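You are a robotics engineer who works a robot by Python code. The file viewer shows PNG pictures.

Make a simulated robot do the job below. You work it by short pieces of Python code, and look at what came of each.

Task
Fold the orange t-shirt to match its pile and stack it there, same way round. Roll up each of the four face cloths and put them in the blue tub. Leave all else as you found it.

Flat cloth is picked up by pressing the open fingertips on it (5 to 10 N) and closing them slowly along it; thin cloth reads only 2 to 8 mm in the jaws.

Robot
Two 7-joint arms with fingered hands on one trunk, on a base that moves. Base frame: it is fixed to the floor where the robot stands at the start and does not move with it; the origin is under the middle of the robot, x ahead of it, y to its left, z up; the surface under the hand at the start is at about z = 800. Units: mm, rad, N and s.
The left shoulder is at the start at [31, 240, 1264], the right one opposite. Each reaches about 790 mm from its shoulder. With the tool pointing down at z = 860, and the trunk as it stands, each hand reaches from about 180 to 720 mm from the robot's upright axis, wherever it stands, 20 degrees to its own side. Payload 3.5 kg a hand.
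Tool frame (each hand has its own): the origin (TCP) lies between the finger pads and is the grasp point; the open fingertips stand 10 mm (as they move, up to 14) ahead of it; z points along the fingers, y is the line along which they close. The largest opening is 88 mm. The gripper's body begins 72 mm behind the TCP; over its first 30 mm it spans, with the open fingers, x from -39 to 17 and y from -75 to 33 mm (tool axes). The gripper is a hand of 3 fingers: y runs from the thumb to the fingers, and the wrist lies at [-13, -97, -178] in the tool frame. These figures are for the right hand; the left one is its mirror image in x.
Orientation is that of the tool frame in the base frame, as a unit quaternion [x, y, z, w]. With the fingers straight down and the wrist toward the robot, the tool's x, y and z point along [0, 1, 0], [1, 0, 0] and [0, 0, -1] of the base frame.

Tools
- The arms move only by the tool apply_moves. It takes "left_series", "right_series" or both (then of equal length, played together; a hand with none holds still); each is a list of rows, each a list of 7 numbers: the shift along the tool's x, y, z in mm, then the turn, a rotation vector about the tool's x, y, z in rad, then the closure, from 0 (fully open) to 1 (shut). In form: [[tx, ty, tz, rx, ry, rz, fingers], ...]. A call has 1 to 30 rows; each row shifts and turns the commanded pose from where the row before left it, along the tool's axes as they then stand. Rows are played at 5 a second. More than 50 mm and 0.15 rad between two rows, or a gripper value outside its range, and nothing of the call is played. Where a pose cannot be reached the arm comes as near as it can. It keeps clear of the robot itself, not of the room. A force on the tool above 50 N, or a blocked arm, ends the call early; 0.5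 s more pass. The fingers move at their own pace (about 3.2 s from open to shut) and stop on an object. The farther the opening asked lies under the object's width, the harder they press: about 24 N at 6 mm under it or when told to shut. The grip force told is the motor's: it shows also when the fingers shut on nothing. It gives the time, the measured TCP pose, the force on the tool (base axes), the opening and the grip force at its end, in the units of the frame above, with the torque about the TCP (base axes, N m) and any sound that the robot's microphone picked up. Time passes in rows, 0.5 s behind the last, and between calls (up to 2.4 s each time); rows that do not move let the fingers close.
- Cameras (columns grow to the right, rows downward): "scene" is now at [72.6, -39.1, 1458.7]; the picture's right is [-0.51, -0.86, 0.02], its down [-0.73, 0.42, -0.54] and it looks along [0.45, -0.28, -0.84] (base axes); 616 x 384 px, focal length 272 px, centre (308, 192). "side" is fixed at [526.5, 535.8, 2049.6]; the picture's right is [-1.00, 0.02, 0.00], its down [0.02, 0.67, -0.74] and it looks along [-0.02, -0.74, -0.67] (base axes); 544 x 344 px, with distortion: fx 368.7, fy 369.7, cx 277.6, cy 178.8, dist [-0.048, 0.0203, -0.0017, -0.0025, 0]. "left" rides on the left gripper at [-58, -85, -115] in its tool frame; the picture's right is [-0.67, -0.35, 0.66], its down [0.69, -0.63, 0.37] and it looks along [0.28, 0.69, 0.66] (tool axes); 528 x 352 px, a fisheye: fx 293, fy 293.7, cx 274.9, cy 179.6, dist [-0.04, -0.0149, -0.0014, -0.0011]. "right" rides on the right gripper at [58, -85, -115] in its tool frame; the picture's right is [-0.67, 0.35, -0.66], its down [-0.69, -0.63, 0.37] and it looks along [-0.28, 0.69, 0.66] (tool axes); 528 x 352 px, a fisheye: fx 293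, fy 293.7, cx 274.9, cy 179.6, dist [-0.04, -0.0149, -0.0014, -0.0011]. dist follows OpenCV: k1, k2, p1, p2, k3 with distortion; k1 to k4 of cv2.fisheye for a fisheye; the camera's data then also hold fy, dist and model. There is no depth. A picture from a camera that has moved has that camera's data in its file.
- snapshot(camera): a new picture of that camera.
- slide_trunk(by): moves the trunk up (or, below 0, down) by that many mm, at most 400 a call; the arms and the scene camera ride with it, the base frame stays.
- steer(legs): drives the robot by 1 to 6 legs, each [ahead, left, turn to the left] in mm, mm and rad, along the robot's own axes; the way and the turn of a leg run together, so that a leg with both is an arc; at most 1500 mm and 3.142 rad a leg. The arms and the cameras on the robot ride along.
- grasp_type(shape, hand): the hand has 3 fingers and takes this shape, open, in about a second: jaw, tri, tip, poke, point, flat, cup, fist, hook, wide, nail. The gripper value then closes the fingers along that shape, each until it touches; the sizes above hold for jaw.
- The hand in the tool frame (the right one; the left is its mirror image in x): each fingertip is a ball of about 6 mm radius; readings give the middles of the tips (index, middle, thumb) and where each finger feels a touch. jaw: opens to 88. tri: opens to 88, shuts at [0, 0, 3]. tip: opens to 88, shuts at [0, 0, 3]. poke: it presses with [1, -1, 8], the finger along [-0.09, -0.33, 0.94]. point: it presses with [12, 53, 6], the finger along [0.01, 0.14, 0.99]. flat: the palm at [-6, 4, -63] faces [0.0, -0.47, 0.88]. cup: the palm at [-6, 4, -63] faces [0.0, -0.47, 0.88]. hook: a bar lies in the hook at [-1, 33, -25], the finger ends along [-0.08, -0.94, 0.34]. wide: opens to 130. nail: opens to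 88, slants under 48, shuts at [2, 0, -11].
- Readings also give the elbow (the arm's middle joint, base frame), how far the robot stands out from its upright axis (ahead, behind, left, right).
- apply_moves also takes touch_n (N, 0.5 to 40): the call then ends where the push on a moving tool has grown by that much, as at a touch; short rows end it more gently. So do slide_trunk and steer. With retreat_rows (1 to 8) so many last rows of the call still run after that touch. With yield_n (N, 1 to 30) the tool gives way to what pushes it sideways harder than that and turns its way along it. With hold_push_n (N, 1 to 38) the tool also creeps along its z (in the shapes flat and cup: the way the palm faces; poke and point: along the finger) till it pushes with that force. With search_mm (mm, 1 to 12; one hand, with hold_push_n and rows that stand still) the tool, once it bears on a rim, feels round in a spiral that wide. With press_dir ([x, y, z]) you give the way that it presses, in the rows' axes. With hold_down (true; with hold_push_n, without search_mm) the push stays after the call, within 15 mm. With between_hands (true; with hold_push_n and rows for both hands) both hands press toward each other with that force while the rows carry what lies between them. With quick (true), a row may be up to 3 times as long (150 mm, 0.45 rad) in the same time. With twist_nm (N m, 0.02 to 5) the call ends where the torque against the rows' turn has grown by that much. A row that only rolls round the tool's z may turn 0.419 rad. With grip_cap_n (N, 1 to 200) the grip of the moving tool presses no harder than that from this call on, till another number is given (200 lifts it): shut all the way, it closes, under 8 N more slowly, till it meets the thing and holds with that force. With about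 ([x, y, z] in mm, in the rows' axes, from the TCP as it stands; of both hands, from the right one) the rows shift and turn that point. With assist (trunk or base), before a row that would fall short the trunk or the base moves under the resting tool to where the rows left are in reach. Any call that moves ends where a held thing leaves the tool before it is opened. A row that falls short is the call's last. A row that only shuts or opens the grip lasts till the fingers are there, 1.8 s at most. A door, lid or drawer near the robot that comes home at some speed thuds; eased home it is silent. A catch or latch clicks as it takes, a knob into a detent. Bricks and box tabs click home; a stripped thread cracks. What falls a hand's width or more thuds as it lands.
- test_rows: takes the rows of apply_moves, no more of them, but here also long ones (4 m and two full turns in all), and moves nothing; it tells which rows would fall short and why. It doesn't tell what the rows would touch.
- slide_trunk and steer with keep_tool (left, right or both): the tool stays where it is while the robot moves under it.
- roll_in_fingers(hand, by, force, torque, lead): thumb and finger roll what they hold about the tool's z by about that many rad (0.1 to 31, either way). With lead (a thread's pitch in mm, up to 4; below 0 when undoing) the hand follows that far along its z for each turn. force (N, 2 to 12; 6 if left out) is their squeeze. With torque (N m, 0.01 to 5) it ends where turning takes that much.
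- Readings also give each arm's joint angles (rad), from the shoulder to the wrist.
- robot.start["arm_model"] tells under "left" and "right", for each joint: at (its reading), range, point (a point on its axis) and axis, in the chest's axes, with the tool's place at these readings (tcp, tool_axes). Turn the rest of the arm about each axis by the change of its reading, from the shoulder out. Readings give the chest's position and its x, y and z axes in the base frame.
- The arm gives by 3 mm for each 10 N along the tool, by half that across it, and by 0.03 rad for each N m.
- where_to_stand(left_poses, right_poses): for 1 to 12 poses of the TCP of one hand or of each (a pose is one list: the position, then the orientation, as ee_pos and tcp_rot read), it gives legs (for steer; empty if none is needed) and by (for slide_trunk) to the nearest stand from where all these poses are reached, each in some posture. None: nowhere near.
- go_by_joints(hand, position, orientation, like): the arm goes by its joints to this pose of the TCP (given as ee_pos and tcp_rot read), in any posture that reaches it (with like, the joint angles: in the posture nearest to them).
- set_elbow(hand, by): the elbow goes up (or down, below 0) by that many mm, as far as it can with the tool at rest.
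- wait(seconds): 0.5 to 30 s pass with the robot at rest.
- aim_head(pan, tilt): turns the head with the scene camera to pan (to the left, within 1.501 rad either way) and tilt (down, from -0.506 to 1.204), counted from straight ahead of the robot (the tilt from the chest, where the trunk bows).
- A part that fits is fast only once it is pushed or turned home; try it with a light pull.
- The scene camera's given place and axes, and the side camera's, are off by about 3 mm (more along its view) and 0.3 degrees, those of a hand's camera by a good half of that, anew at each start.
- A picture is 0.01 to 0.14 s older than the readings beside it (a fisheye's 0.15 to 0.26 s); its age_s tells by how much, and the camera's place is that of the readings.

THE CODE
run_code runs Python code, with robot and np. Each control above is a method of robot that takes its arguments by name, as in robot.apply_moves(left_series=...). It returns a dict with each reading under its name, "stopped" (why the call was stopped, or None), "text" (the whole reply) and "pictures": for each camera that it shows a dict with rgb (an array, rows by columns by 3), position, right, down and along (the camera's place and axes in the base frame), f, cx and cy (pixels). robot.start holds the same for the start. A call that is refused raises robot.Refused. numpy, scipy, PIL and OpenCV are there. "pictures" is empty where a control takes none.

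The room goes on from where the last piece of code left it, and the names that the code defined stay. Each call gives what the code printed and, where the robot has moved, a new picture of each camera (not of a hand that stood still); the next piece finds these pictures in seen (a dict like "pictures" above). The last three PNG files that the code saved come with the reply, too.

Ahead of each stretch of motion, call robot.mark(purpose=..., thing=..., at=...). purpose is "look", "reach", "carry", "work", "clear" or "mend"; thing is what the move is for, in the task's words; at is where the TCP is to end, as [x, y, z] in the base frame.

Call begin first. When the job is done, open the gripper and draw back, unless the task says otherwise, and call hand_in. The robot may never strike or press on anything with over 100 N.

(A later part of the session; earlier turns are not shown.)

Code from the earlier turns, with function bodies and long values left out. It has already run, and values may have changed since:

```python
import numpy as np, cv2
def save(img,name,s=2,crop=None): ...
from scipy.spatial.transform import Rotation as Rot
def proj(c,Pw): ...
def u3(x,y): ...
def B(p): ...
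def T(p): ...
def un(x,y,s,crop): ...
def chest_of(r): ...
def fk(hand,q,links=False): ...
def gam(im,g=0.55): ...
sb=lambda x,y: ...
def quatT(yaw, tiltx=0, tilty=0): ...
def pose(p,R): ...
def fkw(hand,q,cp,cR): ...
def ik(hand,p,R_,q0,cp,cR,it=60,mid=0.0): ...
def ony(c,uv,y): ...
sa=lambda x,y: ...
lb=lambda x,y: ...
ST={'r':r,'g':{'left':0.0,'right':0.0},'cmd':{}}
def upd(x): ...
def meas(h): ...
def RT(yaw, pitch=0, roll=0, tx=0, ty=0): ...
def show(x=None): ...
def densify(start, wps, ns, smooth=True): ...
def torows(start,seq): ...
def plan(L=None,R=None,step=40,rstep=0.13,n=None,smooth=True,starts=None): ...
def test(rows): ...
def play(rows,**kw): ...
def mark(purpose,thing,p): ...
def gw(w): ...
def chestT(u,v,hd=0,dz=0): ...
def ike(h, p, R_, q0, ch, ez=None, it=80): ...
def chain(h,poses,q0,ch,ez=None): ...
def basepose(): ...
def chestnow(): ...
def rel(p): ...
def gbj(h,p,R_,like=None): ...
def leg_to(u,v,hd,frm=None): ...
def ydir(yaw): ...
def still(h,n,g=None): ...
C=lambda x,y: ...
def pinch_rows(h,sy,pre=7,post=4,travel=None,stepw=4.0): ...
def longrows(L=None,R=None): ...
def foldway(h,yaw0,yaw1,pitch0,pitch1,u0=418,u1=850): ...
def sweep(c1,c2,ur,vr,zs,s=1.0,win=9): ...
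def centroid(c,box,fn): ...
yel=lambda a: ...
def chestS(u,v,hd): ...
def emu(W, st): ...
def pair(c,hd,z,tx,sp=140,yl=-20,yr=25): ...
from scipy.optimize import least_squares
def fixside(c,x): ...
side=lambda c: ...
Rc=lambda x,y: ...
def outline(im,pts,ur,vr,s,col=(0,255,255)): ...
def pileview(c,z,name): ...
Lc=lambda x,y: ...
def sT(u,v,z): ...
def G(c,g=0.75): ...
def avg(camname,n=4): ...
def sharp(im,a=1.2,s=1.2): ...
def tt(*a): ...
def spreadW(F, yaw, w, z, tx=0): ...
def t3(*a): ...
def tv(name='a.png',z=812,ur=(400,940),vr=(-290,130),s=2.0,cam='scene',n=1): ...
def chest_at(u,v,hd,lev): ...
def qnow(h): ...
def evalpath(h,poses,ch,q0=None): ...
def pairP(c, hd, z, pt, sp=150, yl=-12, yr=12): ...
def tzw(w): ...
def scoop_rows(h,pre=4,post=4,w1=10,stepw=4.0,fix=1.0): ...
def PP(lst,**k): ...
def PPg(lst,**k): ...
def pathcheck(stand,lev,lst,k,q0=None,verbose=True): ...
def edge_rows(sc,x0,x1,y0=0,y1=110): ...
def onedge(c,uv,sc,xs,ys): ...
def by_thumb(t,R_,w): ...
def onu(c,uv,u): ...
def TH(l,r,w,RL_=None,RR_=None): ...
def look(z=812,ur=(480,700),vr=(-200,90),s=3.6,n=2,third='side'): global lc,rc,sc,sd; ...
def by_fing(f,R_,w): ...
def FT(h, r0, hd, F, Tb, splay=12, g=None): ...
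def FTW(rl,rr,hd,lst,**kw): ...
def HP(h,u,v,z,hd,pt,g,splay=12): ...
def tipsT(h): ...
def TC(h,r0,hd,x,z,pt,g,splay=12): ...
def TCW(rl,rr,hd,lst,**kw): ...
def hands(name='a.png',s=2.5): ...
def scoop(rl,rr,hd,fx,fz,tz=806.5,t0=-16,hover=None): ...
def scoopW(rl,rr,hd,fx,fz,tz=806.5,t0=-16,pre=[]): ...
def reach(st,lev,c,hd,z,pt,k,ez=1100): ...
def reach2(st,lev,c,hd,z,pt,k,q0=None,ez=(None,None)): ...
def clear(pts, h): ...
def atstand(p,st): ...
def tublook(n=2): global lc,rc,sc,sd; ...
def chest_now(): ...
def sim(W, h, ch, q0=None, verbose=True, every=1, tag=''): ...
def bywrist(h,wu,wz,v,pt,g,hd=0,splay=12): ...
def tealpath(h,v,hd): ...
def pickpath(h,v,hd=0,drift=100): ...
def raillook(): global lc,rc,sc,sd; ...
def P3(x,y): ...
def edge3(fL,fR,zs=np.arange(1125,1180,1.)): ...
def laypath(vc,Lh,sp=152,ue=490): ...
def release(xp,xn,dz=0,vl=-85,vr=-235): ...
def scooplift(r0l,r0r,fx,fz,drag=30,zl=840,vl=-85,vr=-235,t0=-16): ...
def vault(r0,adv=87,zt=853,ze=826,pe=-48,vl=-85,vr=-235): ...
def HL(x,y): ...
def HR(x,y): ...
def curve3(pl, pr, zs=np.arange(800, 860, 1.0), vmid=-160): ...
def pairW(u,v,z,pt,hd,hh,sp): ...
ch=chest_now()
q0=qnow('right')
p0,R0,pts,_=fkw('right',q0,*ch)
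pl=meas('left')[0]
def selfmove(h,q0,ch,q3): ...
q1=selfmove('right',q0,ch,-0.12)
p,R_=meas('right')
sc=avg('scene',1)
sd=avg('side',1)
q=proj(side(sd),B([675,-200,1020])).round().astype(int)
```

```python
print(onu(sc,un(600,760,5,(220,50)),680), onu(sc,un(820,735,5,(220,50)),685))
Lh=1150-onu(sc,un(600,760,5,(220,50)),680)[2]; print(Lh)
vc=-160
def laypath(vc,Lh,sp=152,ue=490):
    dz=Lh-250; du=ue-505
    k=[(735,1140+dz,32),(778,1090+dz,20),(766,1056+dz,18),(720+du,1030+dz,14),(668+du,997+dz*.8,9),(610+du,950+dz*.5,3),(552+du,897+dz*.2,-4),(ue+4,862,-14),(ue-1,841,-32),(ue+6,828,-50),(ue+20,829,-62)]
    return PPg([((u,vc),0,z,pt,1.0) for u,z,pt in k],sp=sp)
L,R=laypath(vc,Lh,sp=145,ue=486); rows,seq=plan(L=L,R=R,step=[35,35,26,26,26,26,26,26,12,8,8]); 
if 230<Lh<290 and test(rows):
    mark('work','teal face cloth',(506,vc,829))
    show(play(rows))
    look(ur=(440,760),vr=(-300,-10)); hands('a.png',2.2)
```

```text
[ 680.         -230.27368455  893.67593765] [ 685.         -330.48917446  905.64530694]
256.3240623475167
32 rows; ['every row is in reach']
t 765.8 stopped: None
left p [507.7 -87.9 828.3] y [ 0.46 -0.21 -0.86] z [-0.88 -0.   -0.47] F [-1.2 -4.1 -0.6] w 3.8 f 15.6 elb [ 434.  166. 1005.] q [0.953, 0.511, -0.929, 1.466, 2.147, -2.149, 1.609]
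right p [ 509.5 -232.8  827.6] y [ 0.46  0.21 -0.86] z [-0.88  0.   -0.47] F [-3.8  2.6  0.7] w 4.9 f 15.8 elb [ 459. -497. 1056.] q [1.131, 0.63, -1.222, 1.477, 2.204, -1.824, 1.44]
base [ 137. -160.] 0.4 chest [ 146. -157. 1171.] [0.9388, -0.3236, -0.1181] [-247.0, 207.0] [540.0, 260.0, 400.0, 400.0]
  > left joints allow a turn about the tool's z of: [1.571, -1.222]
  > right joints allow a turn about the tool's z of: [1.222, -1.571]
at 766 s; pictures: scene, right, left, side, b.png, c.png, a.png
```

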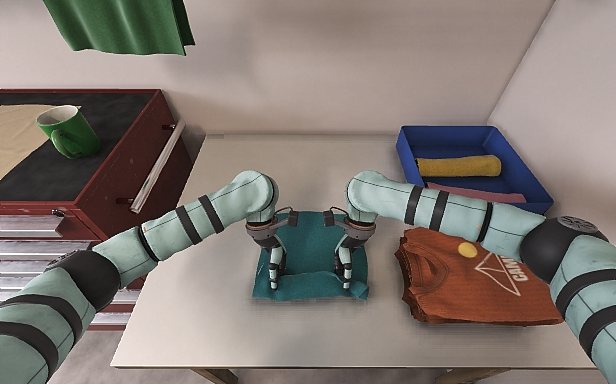

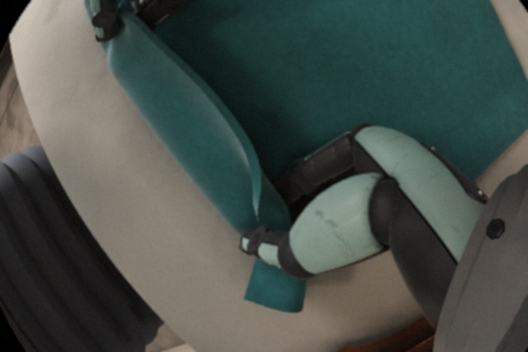

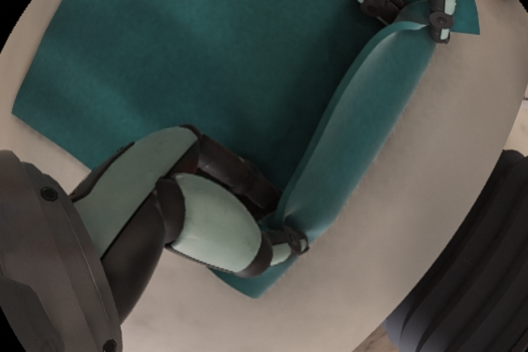

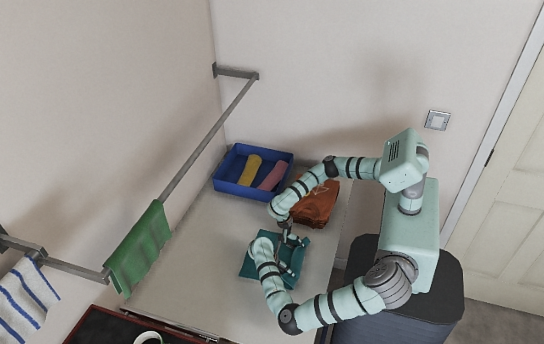

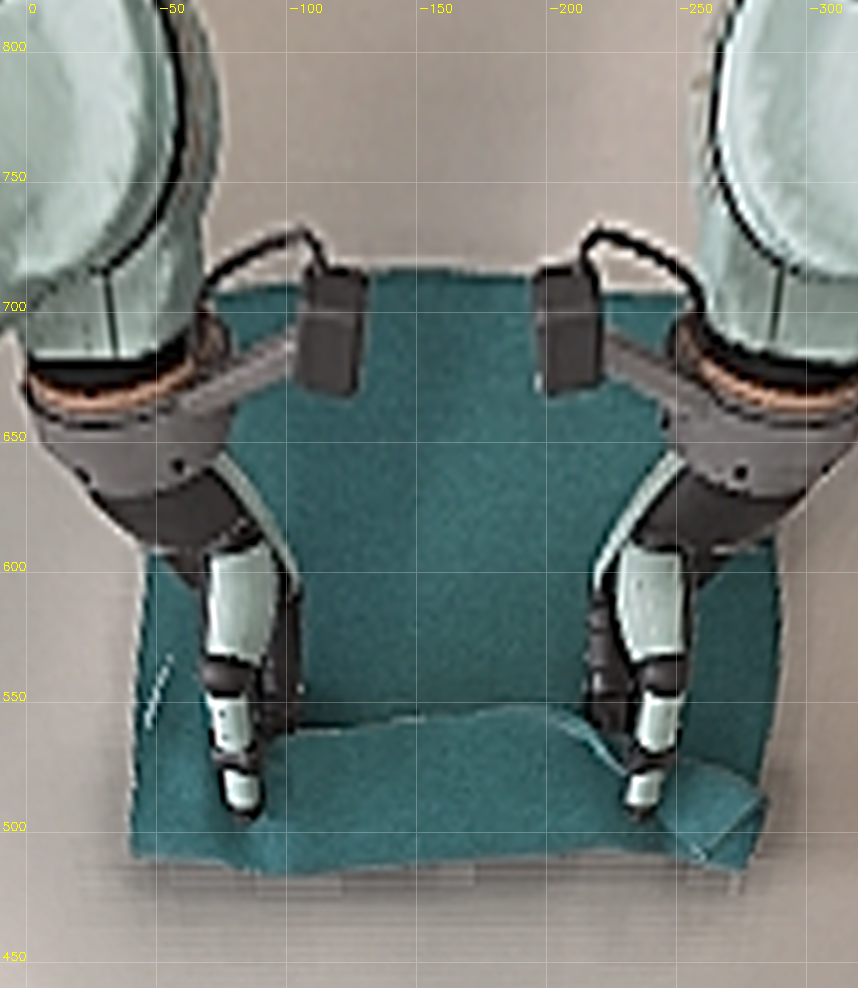

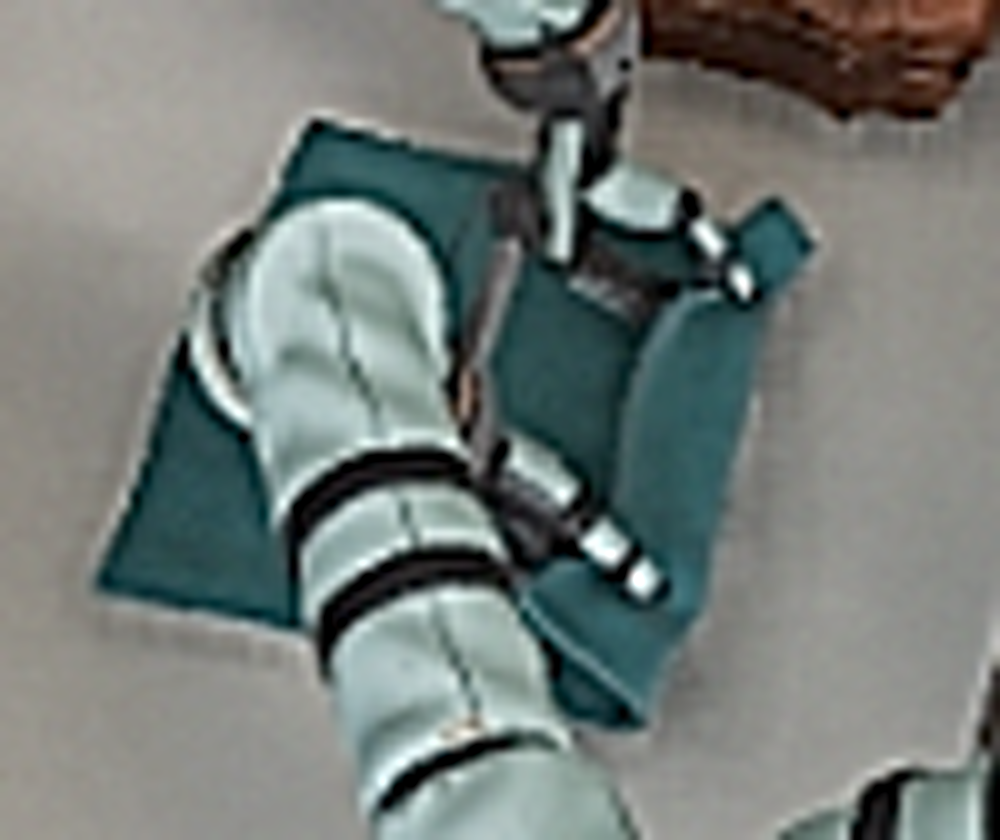

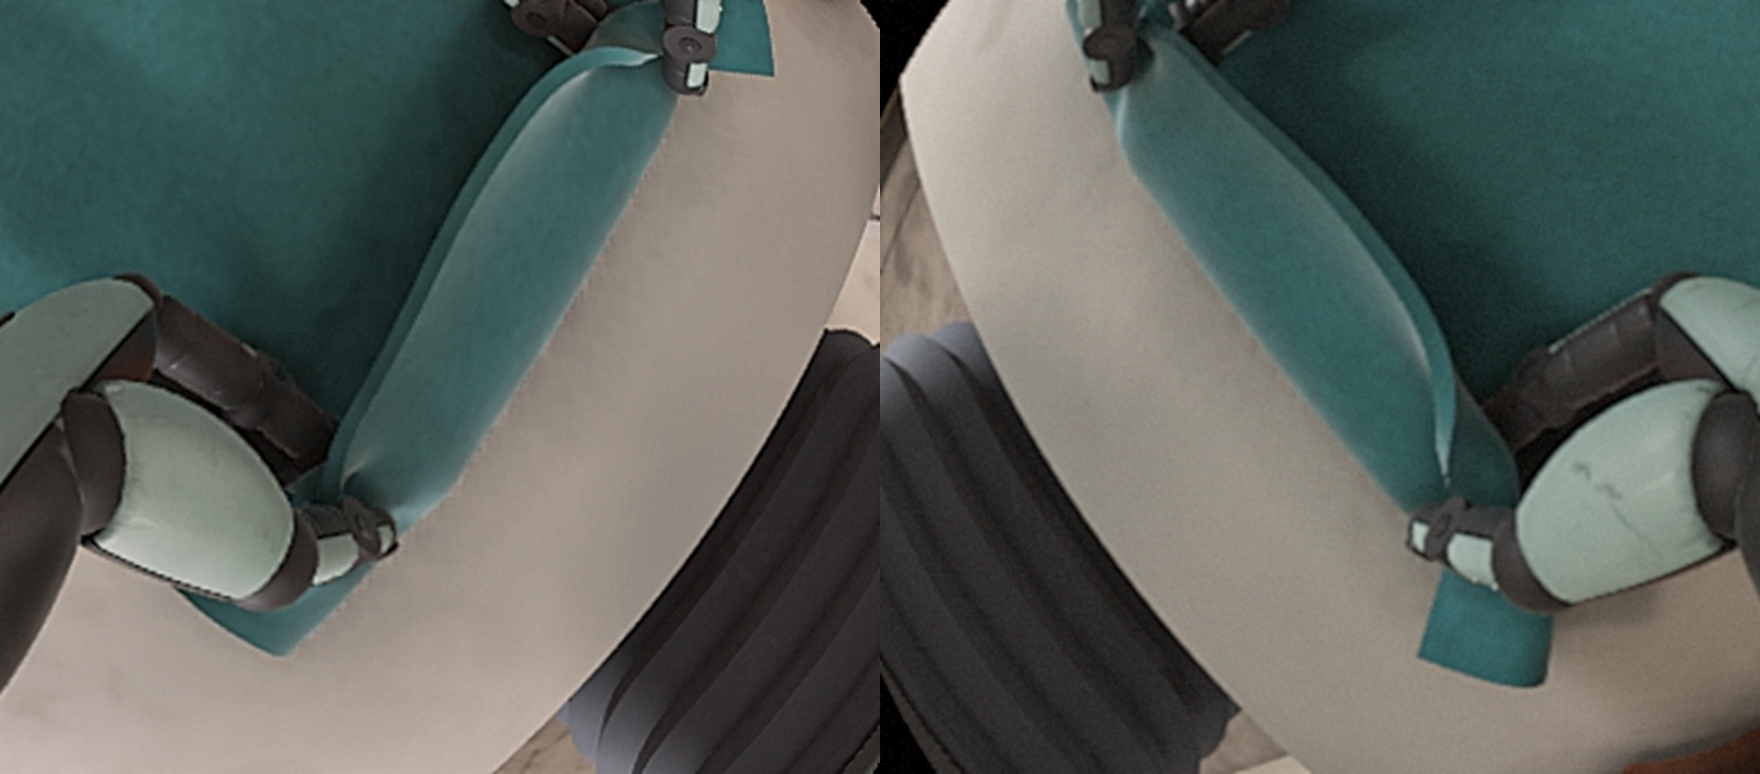

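```python
look(ur=(440,760),vr=(-300,-10)); hands('a.png',2.2)
for h in 'left','right': print(h, {k:v for k,v in ST[h].items()} if isinstance(ST,dict) and h in ST else None)
```

```text
left None
right None
at 766 s; pictures: b.png, c.png, a.png
```

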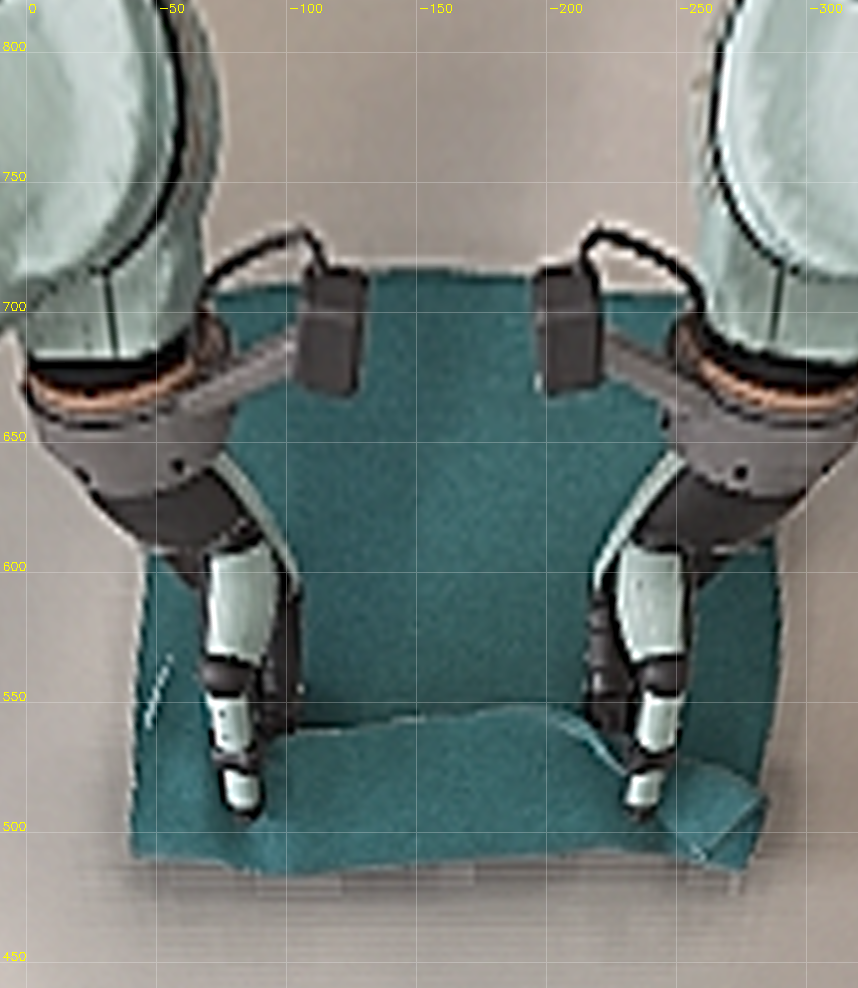

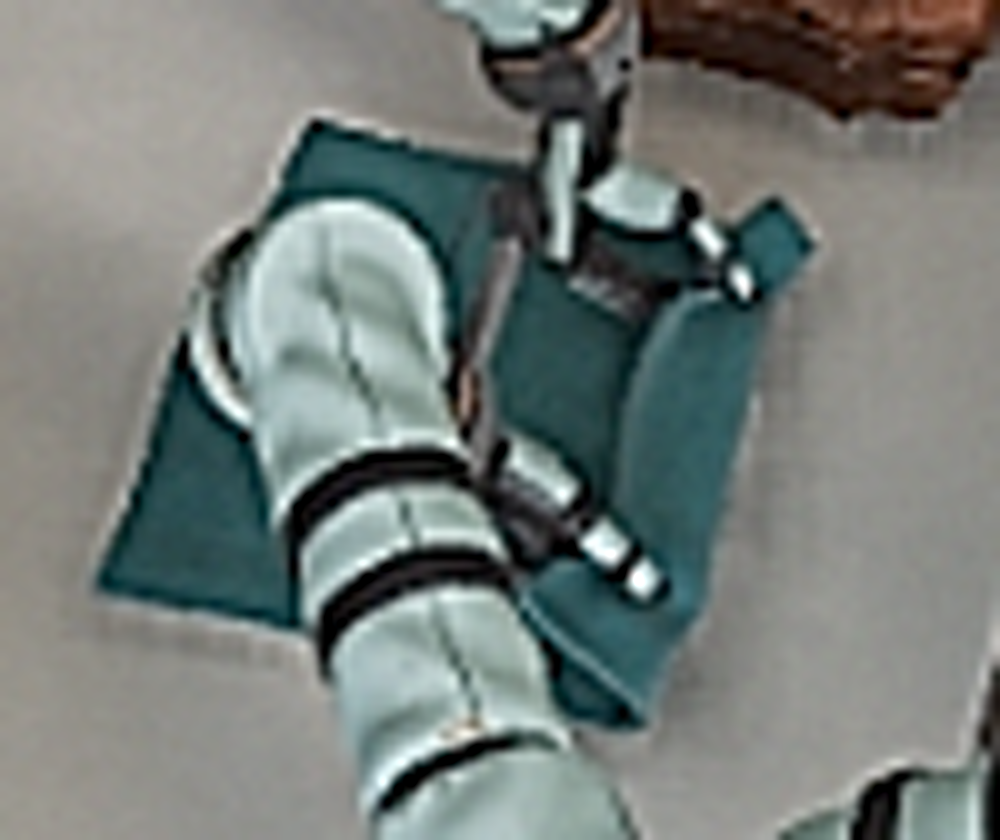

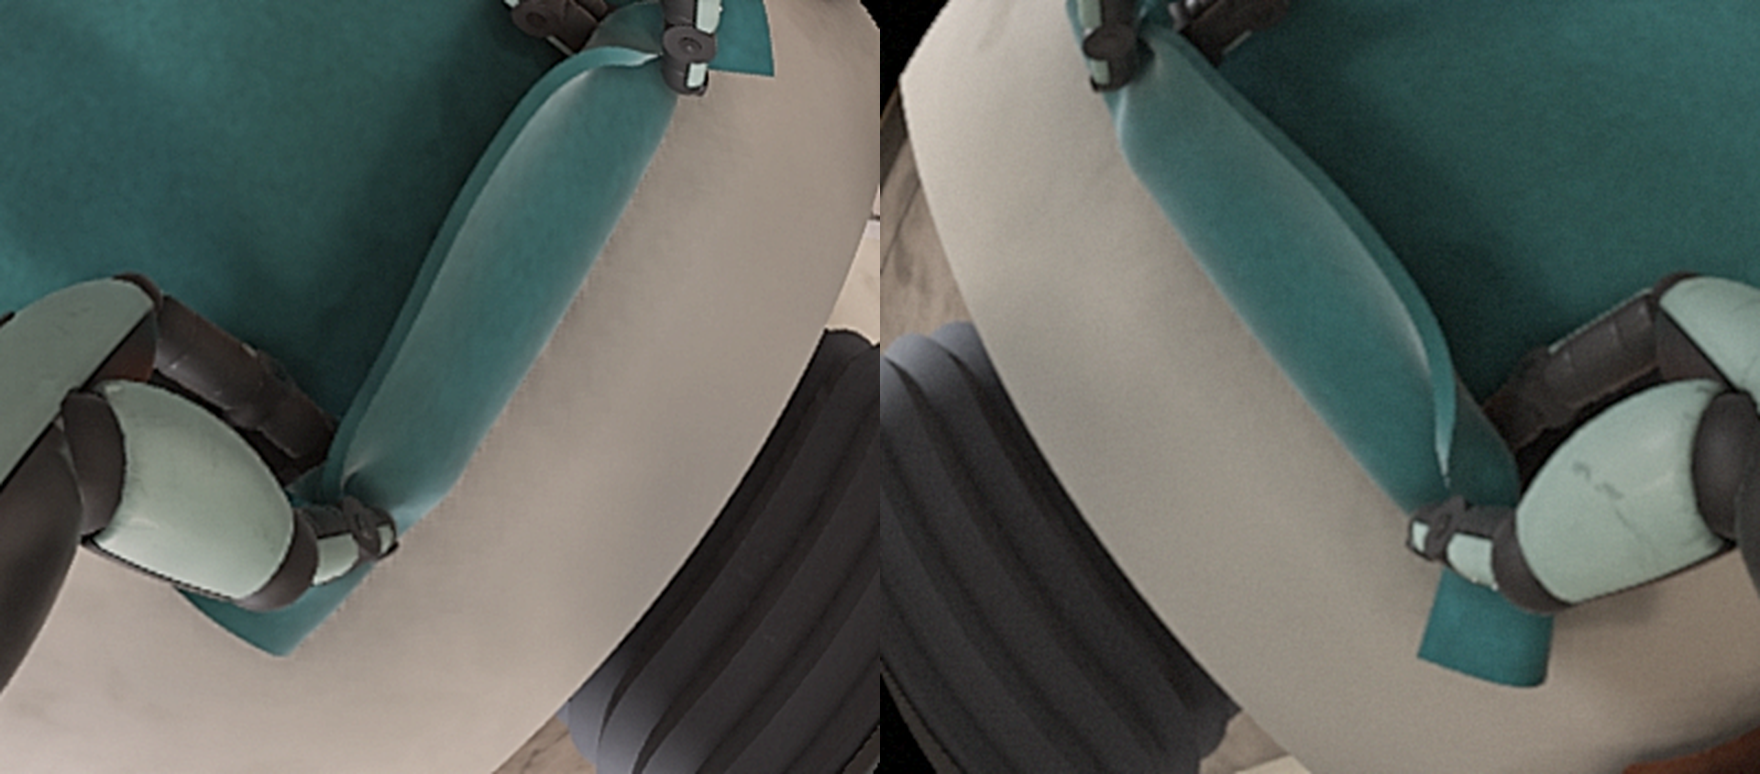

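```python
vl,vr=-87,-234
L,R=FTW((0,vl),(0,vr),0,[((511,821),(501,839)),((513,822),(498,846))])
rows,seq=plan(L=L,R=R,n=[2,2])
for h in rows: rows[h]+=[[0,0,0,0,0,0,rows[h][-1][6]]]
print(np.round(L[-1][0],1),L[-1][2]); test(rows)
mark('work','teal face cloth',L[-1][0])
x=play(rows); show()
look(ur=(440,760),vr=(-300,-10)); hands('a.png',2.2)
```

```text
[508.3 -87.  835.7] 0.807565617642311
5 rows; ['every row is in reach']
t 767.8 stopped: None
left p [508.4 -86.8 836.4] y [ 0.51 -0.2  -0.83] z [-0.85  0.   -0.52] F [-1.7 -2.3 -0.6] w 15.7 f 0.0 elb [ 435.  175. 1010.] q [0.958, 0.541, -0.929, 1.545, 2.11, -2.133, 1.642]
right p [ 507.9 -234.4  836.1] y [ 0.52  0.21 -0.83] z [-0.85  0.   -0.53] F [-2.6 -0.1 -1.3] w 17.1 f 0.1 elb [ 458. -507. 1063.] q [1.136, 0.67, -1.215, 1.569, 2.15, -1.794, 1.478]
base [ 137. -160.] 0.4 chest [ 146. -157. 1171.] [0.9388, -0.3236, -0.1183] [-247.0, 207.0] [530.0, 260.0, 400.0, 420.0]
  > left joints allow a turn about the tool's z of: [1.571, -1.222]
  > right joints allow a turn about the tool's z of: [1.222, -1.571]
at 768 s; pictures: scene, right, left, side, b.png, c.png, a.png
```

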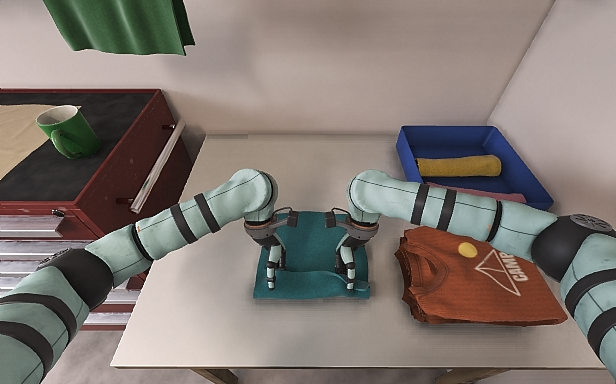

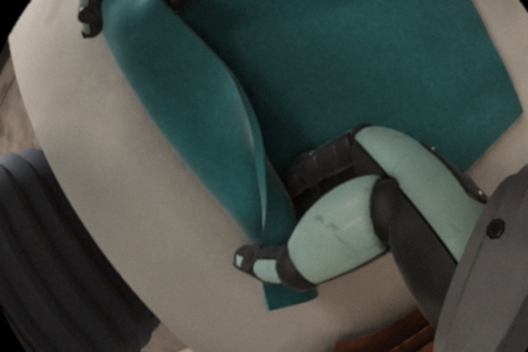

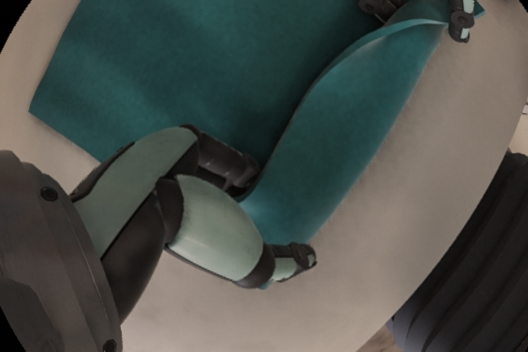

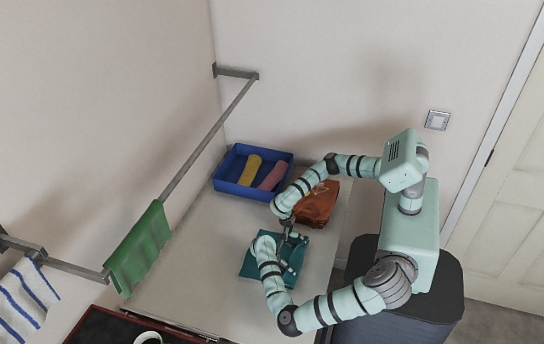

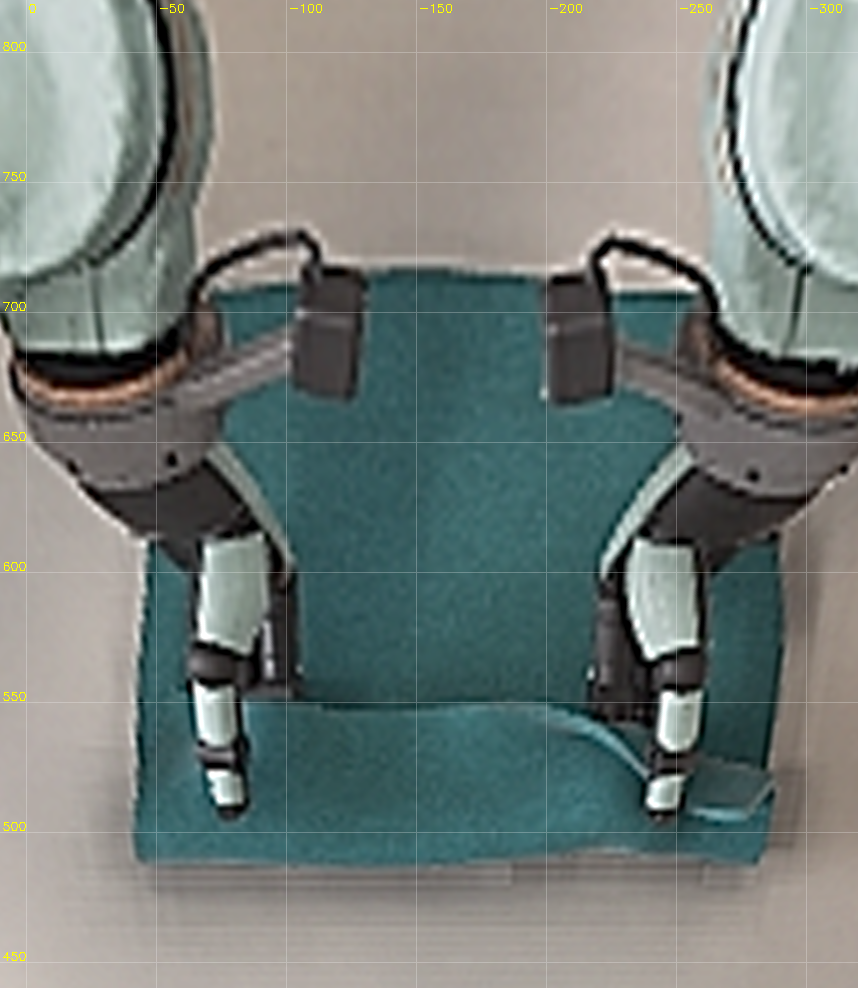

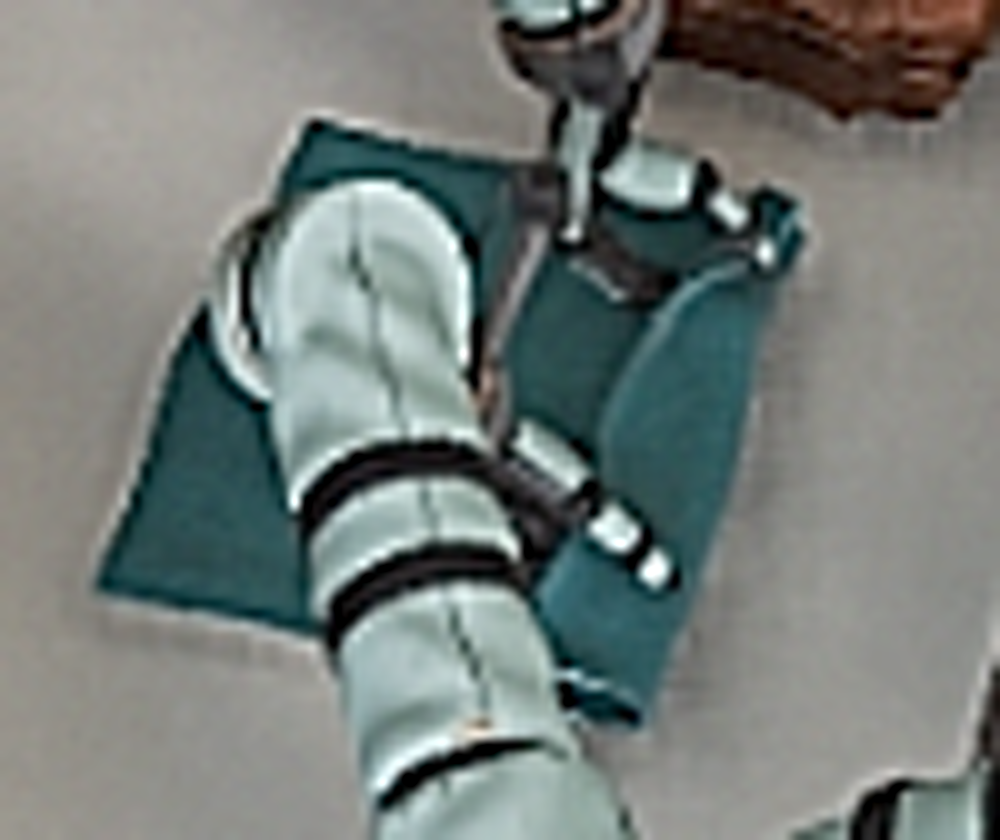

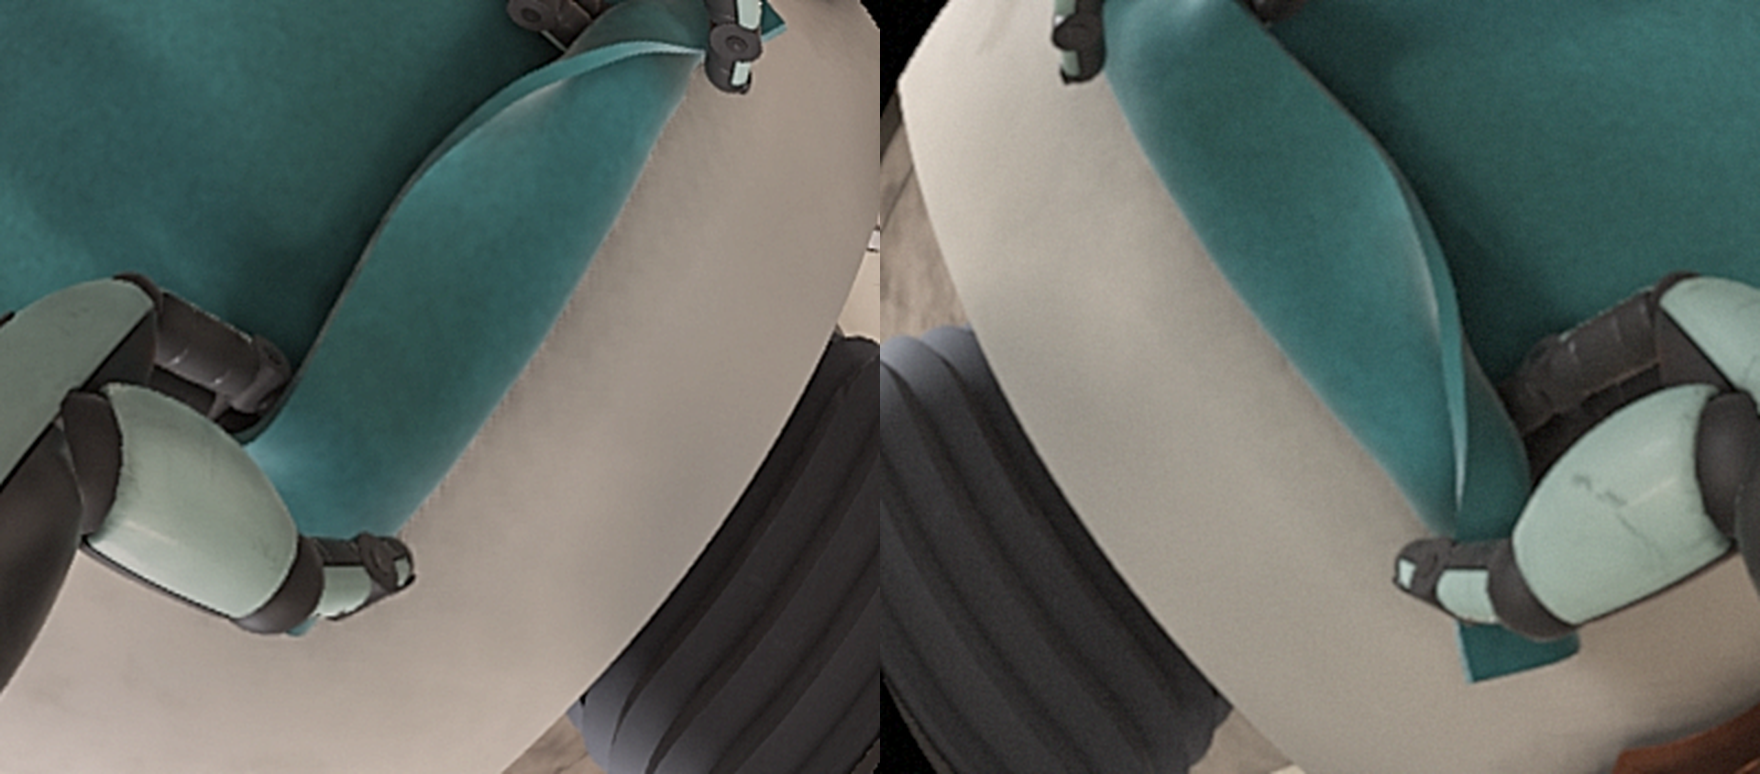

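```python
R=[FT('right',(0,vr),0,(514,822),(493,858))]
rows,seq=plan(R=R,n=[3])
for h in rows: rows[h]+=[[0,0,0,0,0,0,rows[h][-1][6]]]
print(np.round(R[-1][0],1),R[-1][2]); test(rows)
mark('work','teal face cloth',R[-1][0])
x=play(rows); show()
look(ur=(440,760),vr=(-300,-10)); hands('a.png',2.2)
```

```text
[ 506.4 -234.   841.7] 0.6521769504896632
4 rows; ['every row is in reach']
t 768.7 stopped: None
left p [508.4 -86.7 836.4] y [ 0.51 -0.2  -0.83] z [-0.85  0.   -0.52] F [-1.6 -2.4 -0.6] w 15.7 f 0.1 elb [ 435.  175. 1010.] q [0.958, 0.541, -0.929, 1.545, 2.11, -2.133, 1.642]
right p [ 505.7 -233.7  841.7] y [ 0.49  0.2  -0.84] z [-0.86 -0.   -0.51] F [-2.5  0.1 -2. ] w 28.7 f 0.1 elb [ 460. -505. 1066.] q [1.152, 0.668, -1.223, 1.564, 2.19, -1.812, 1.492]
base [ 137. -160.] 0.4 chest [ 146. -158. 1171.] [0.9388, -0.3236, -0.1183] [-247.0, 207.0] [530.0, 260.0, 400.0, 410.0]
  > right joints allow a turn about the tool's z of: [1.222, -1.571]
at 769 s; pictures: scene, right, side, b.png, c.png, a.png
```

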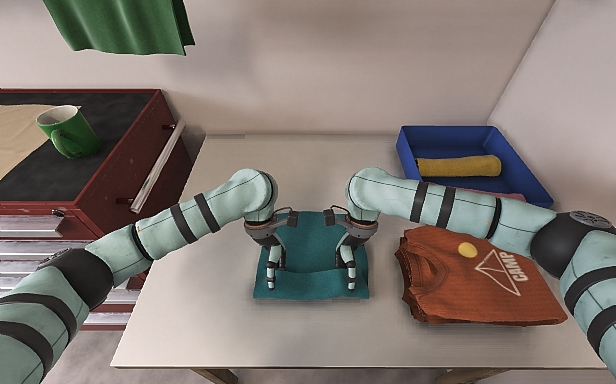

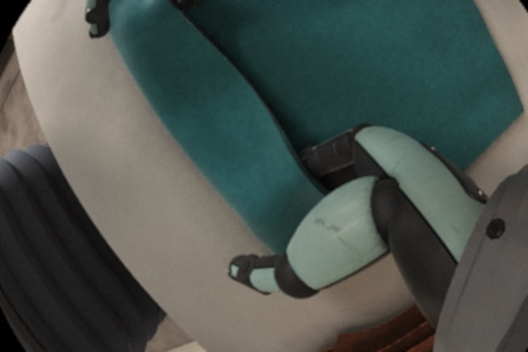

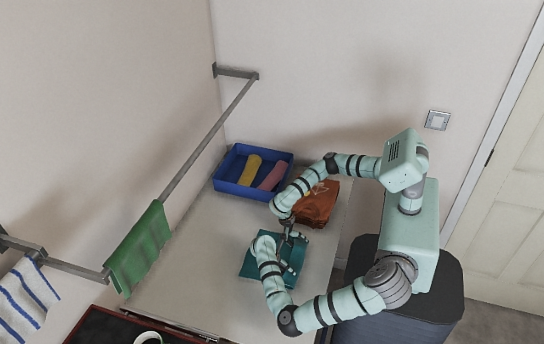

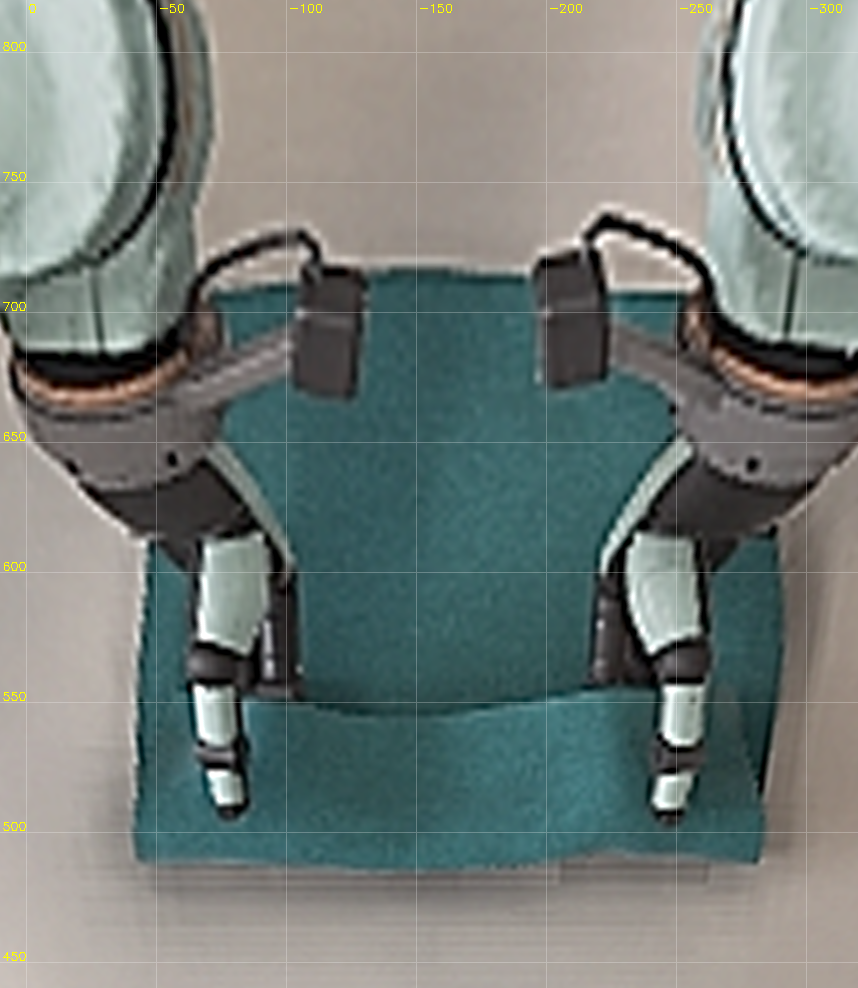

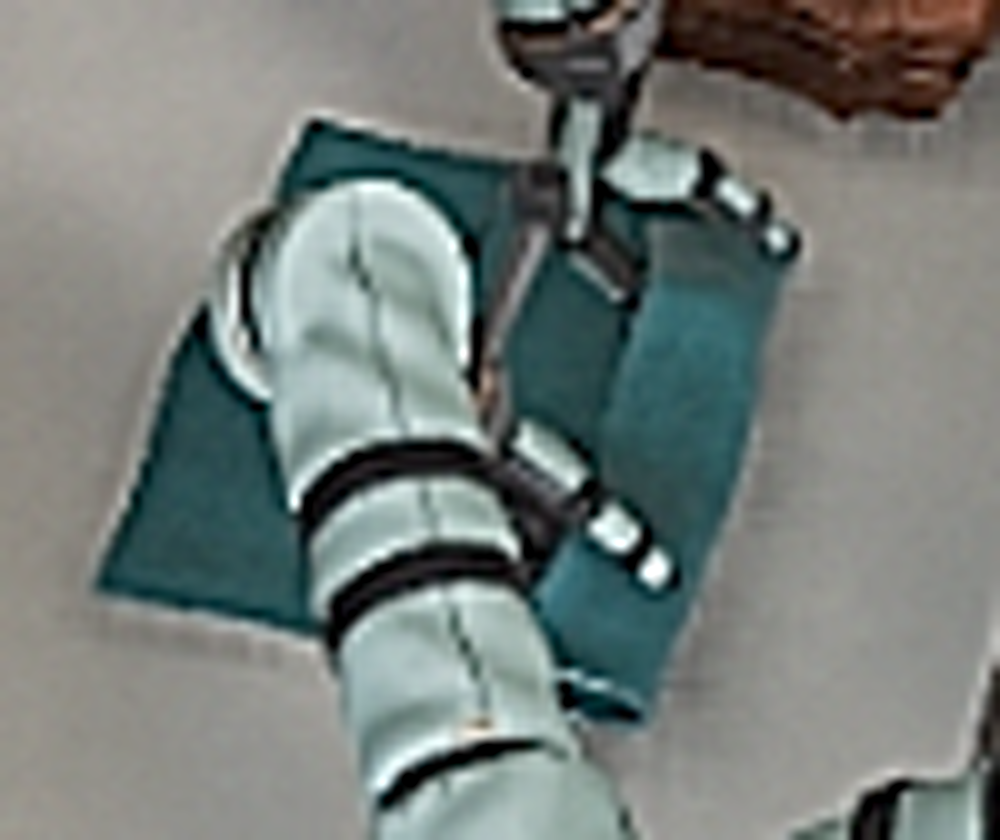

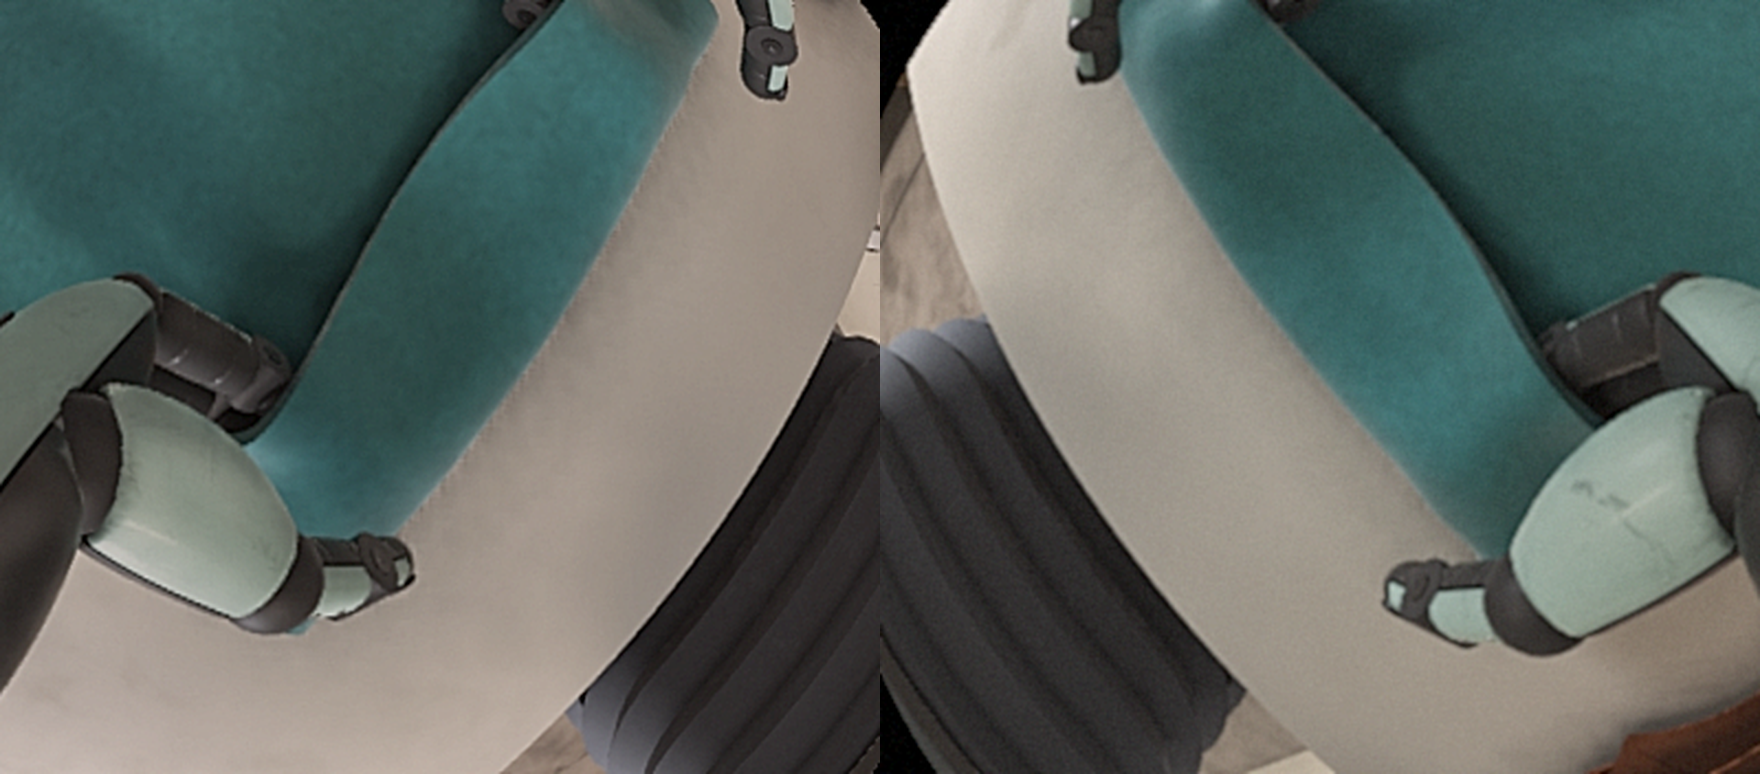

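```python
L,R=FTW((0,vl),(0,vr),0,[((520,820),(506,836)),((523,819),(513,829),1.0)])
rows,seq=plan(L=L,R=R,n=[3,2])
for h in rows: rows[h]+=[[0,0,0,0,0,0,1.0]]*3
L2,R2=FTW((0,vl),(0,vr),0,[((511,819),(501,829),1.0),((498,818),(488,828),1.0)])
r2,_=plan(L=L2,R=R2,n=[2,2],starts={'left':L[-1],'right':R[-1]})
for h in rows: rows[h]+=r2[h]
test(rows)
mark('work','teal face cloth',L2[-1][0])
x=play(rows); show()
look(ur=(440,760),vr=(-300,-10)); hands('a.png',2.2)
```

```text
12 rows; ['every row is in reach']
t 772.1 stopped: None
left p [494.5 -87.  825.3] y [ 0.7  -0.21 -0.69] z [-0.7  -0.   -0.71] F [ 0.6 -2.3  0.6] w 6.4 f 15.9 elb [407. 193. 987.] q [0.831, 0.572, -0.881, 1.805, 1.812, -2.077, 1.696]
right p [ 495.4 -234.1  825.3] y [ 0.69  0.21 -0.69] z [-0.71  0.   -0.71] F [-0.4  0.3 -1.3] w 0.0 f 15.1 elb [ 444. -530. 1059.] q [1.082, 0.74, -1.218, 1.817, 1.836, -1.669, 1.59]
base [ 137. -160.] 0.4 chest [ 145. -157. 1171.] [0.9389, -0.3236, -0.1172] [-247.0, 207.0] [470.0, 260.0, 420.0, 430.0]
  > left joints allow a turn about the tool's z of: [1.92, -1.571]
  > right joints allow a turn about the tool's z of: [1.571, -1.92]
at 772 s; pictures: scene, right, left, side, b.png, c.png, a.png
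```

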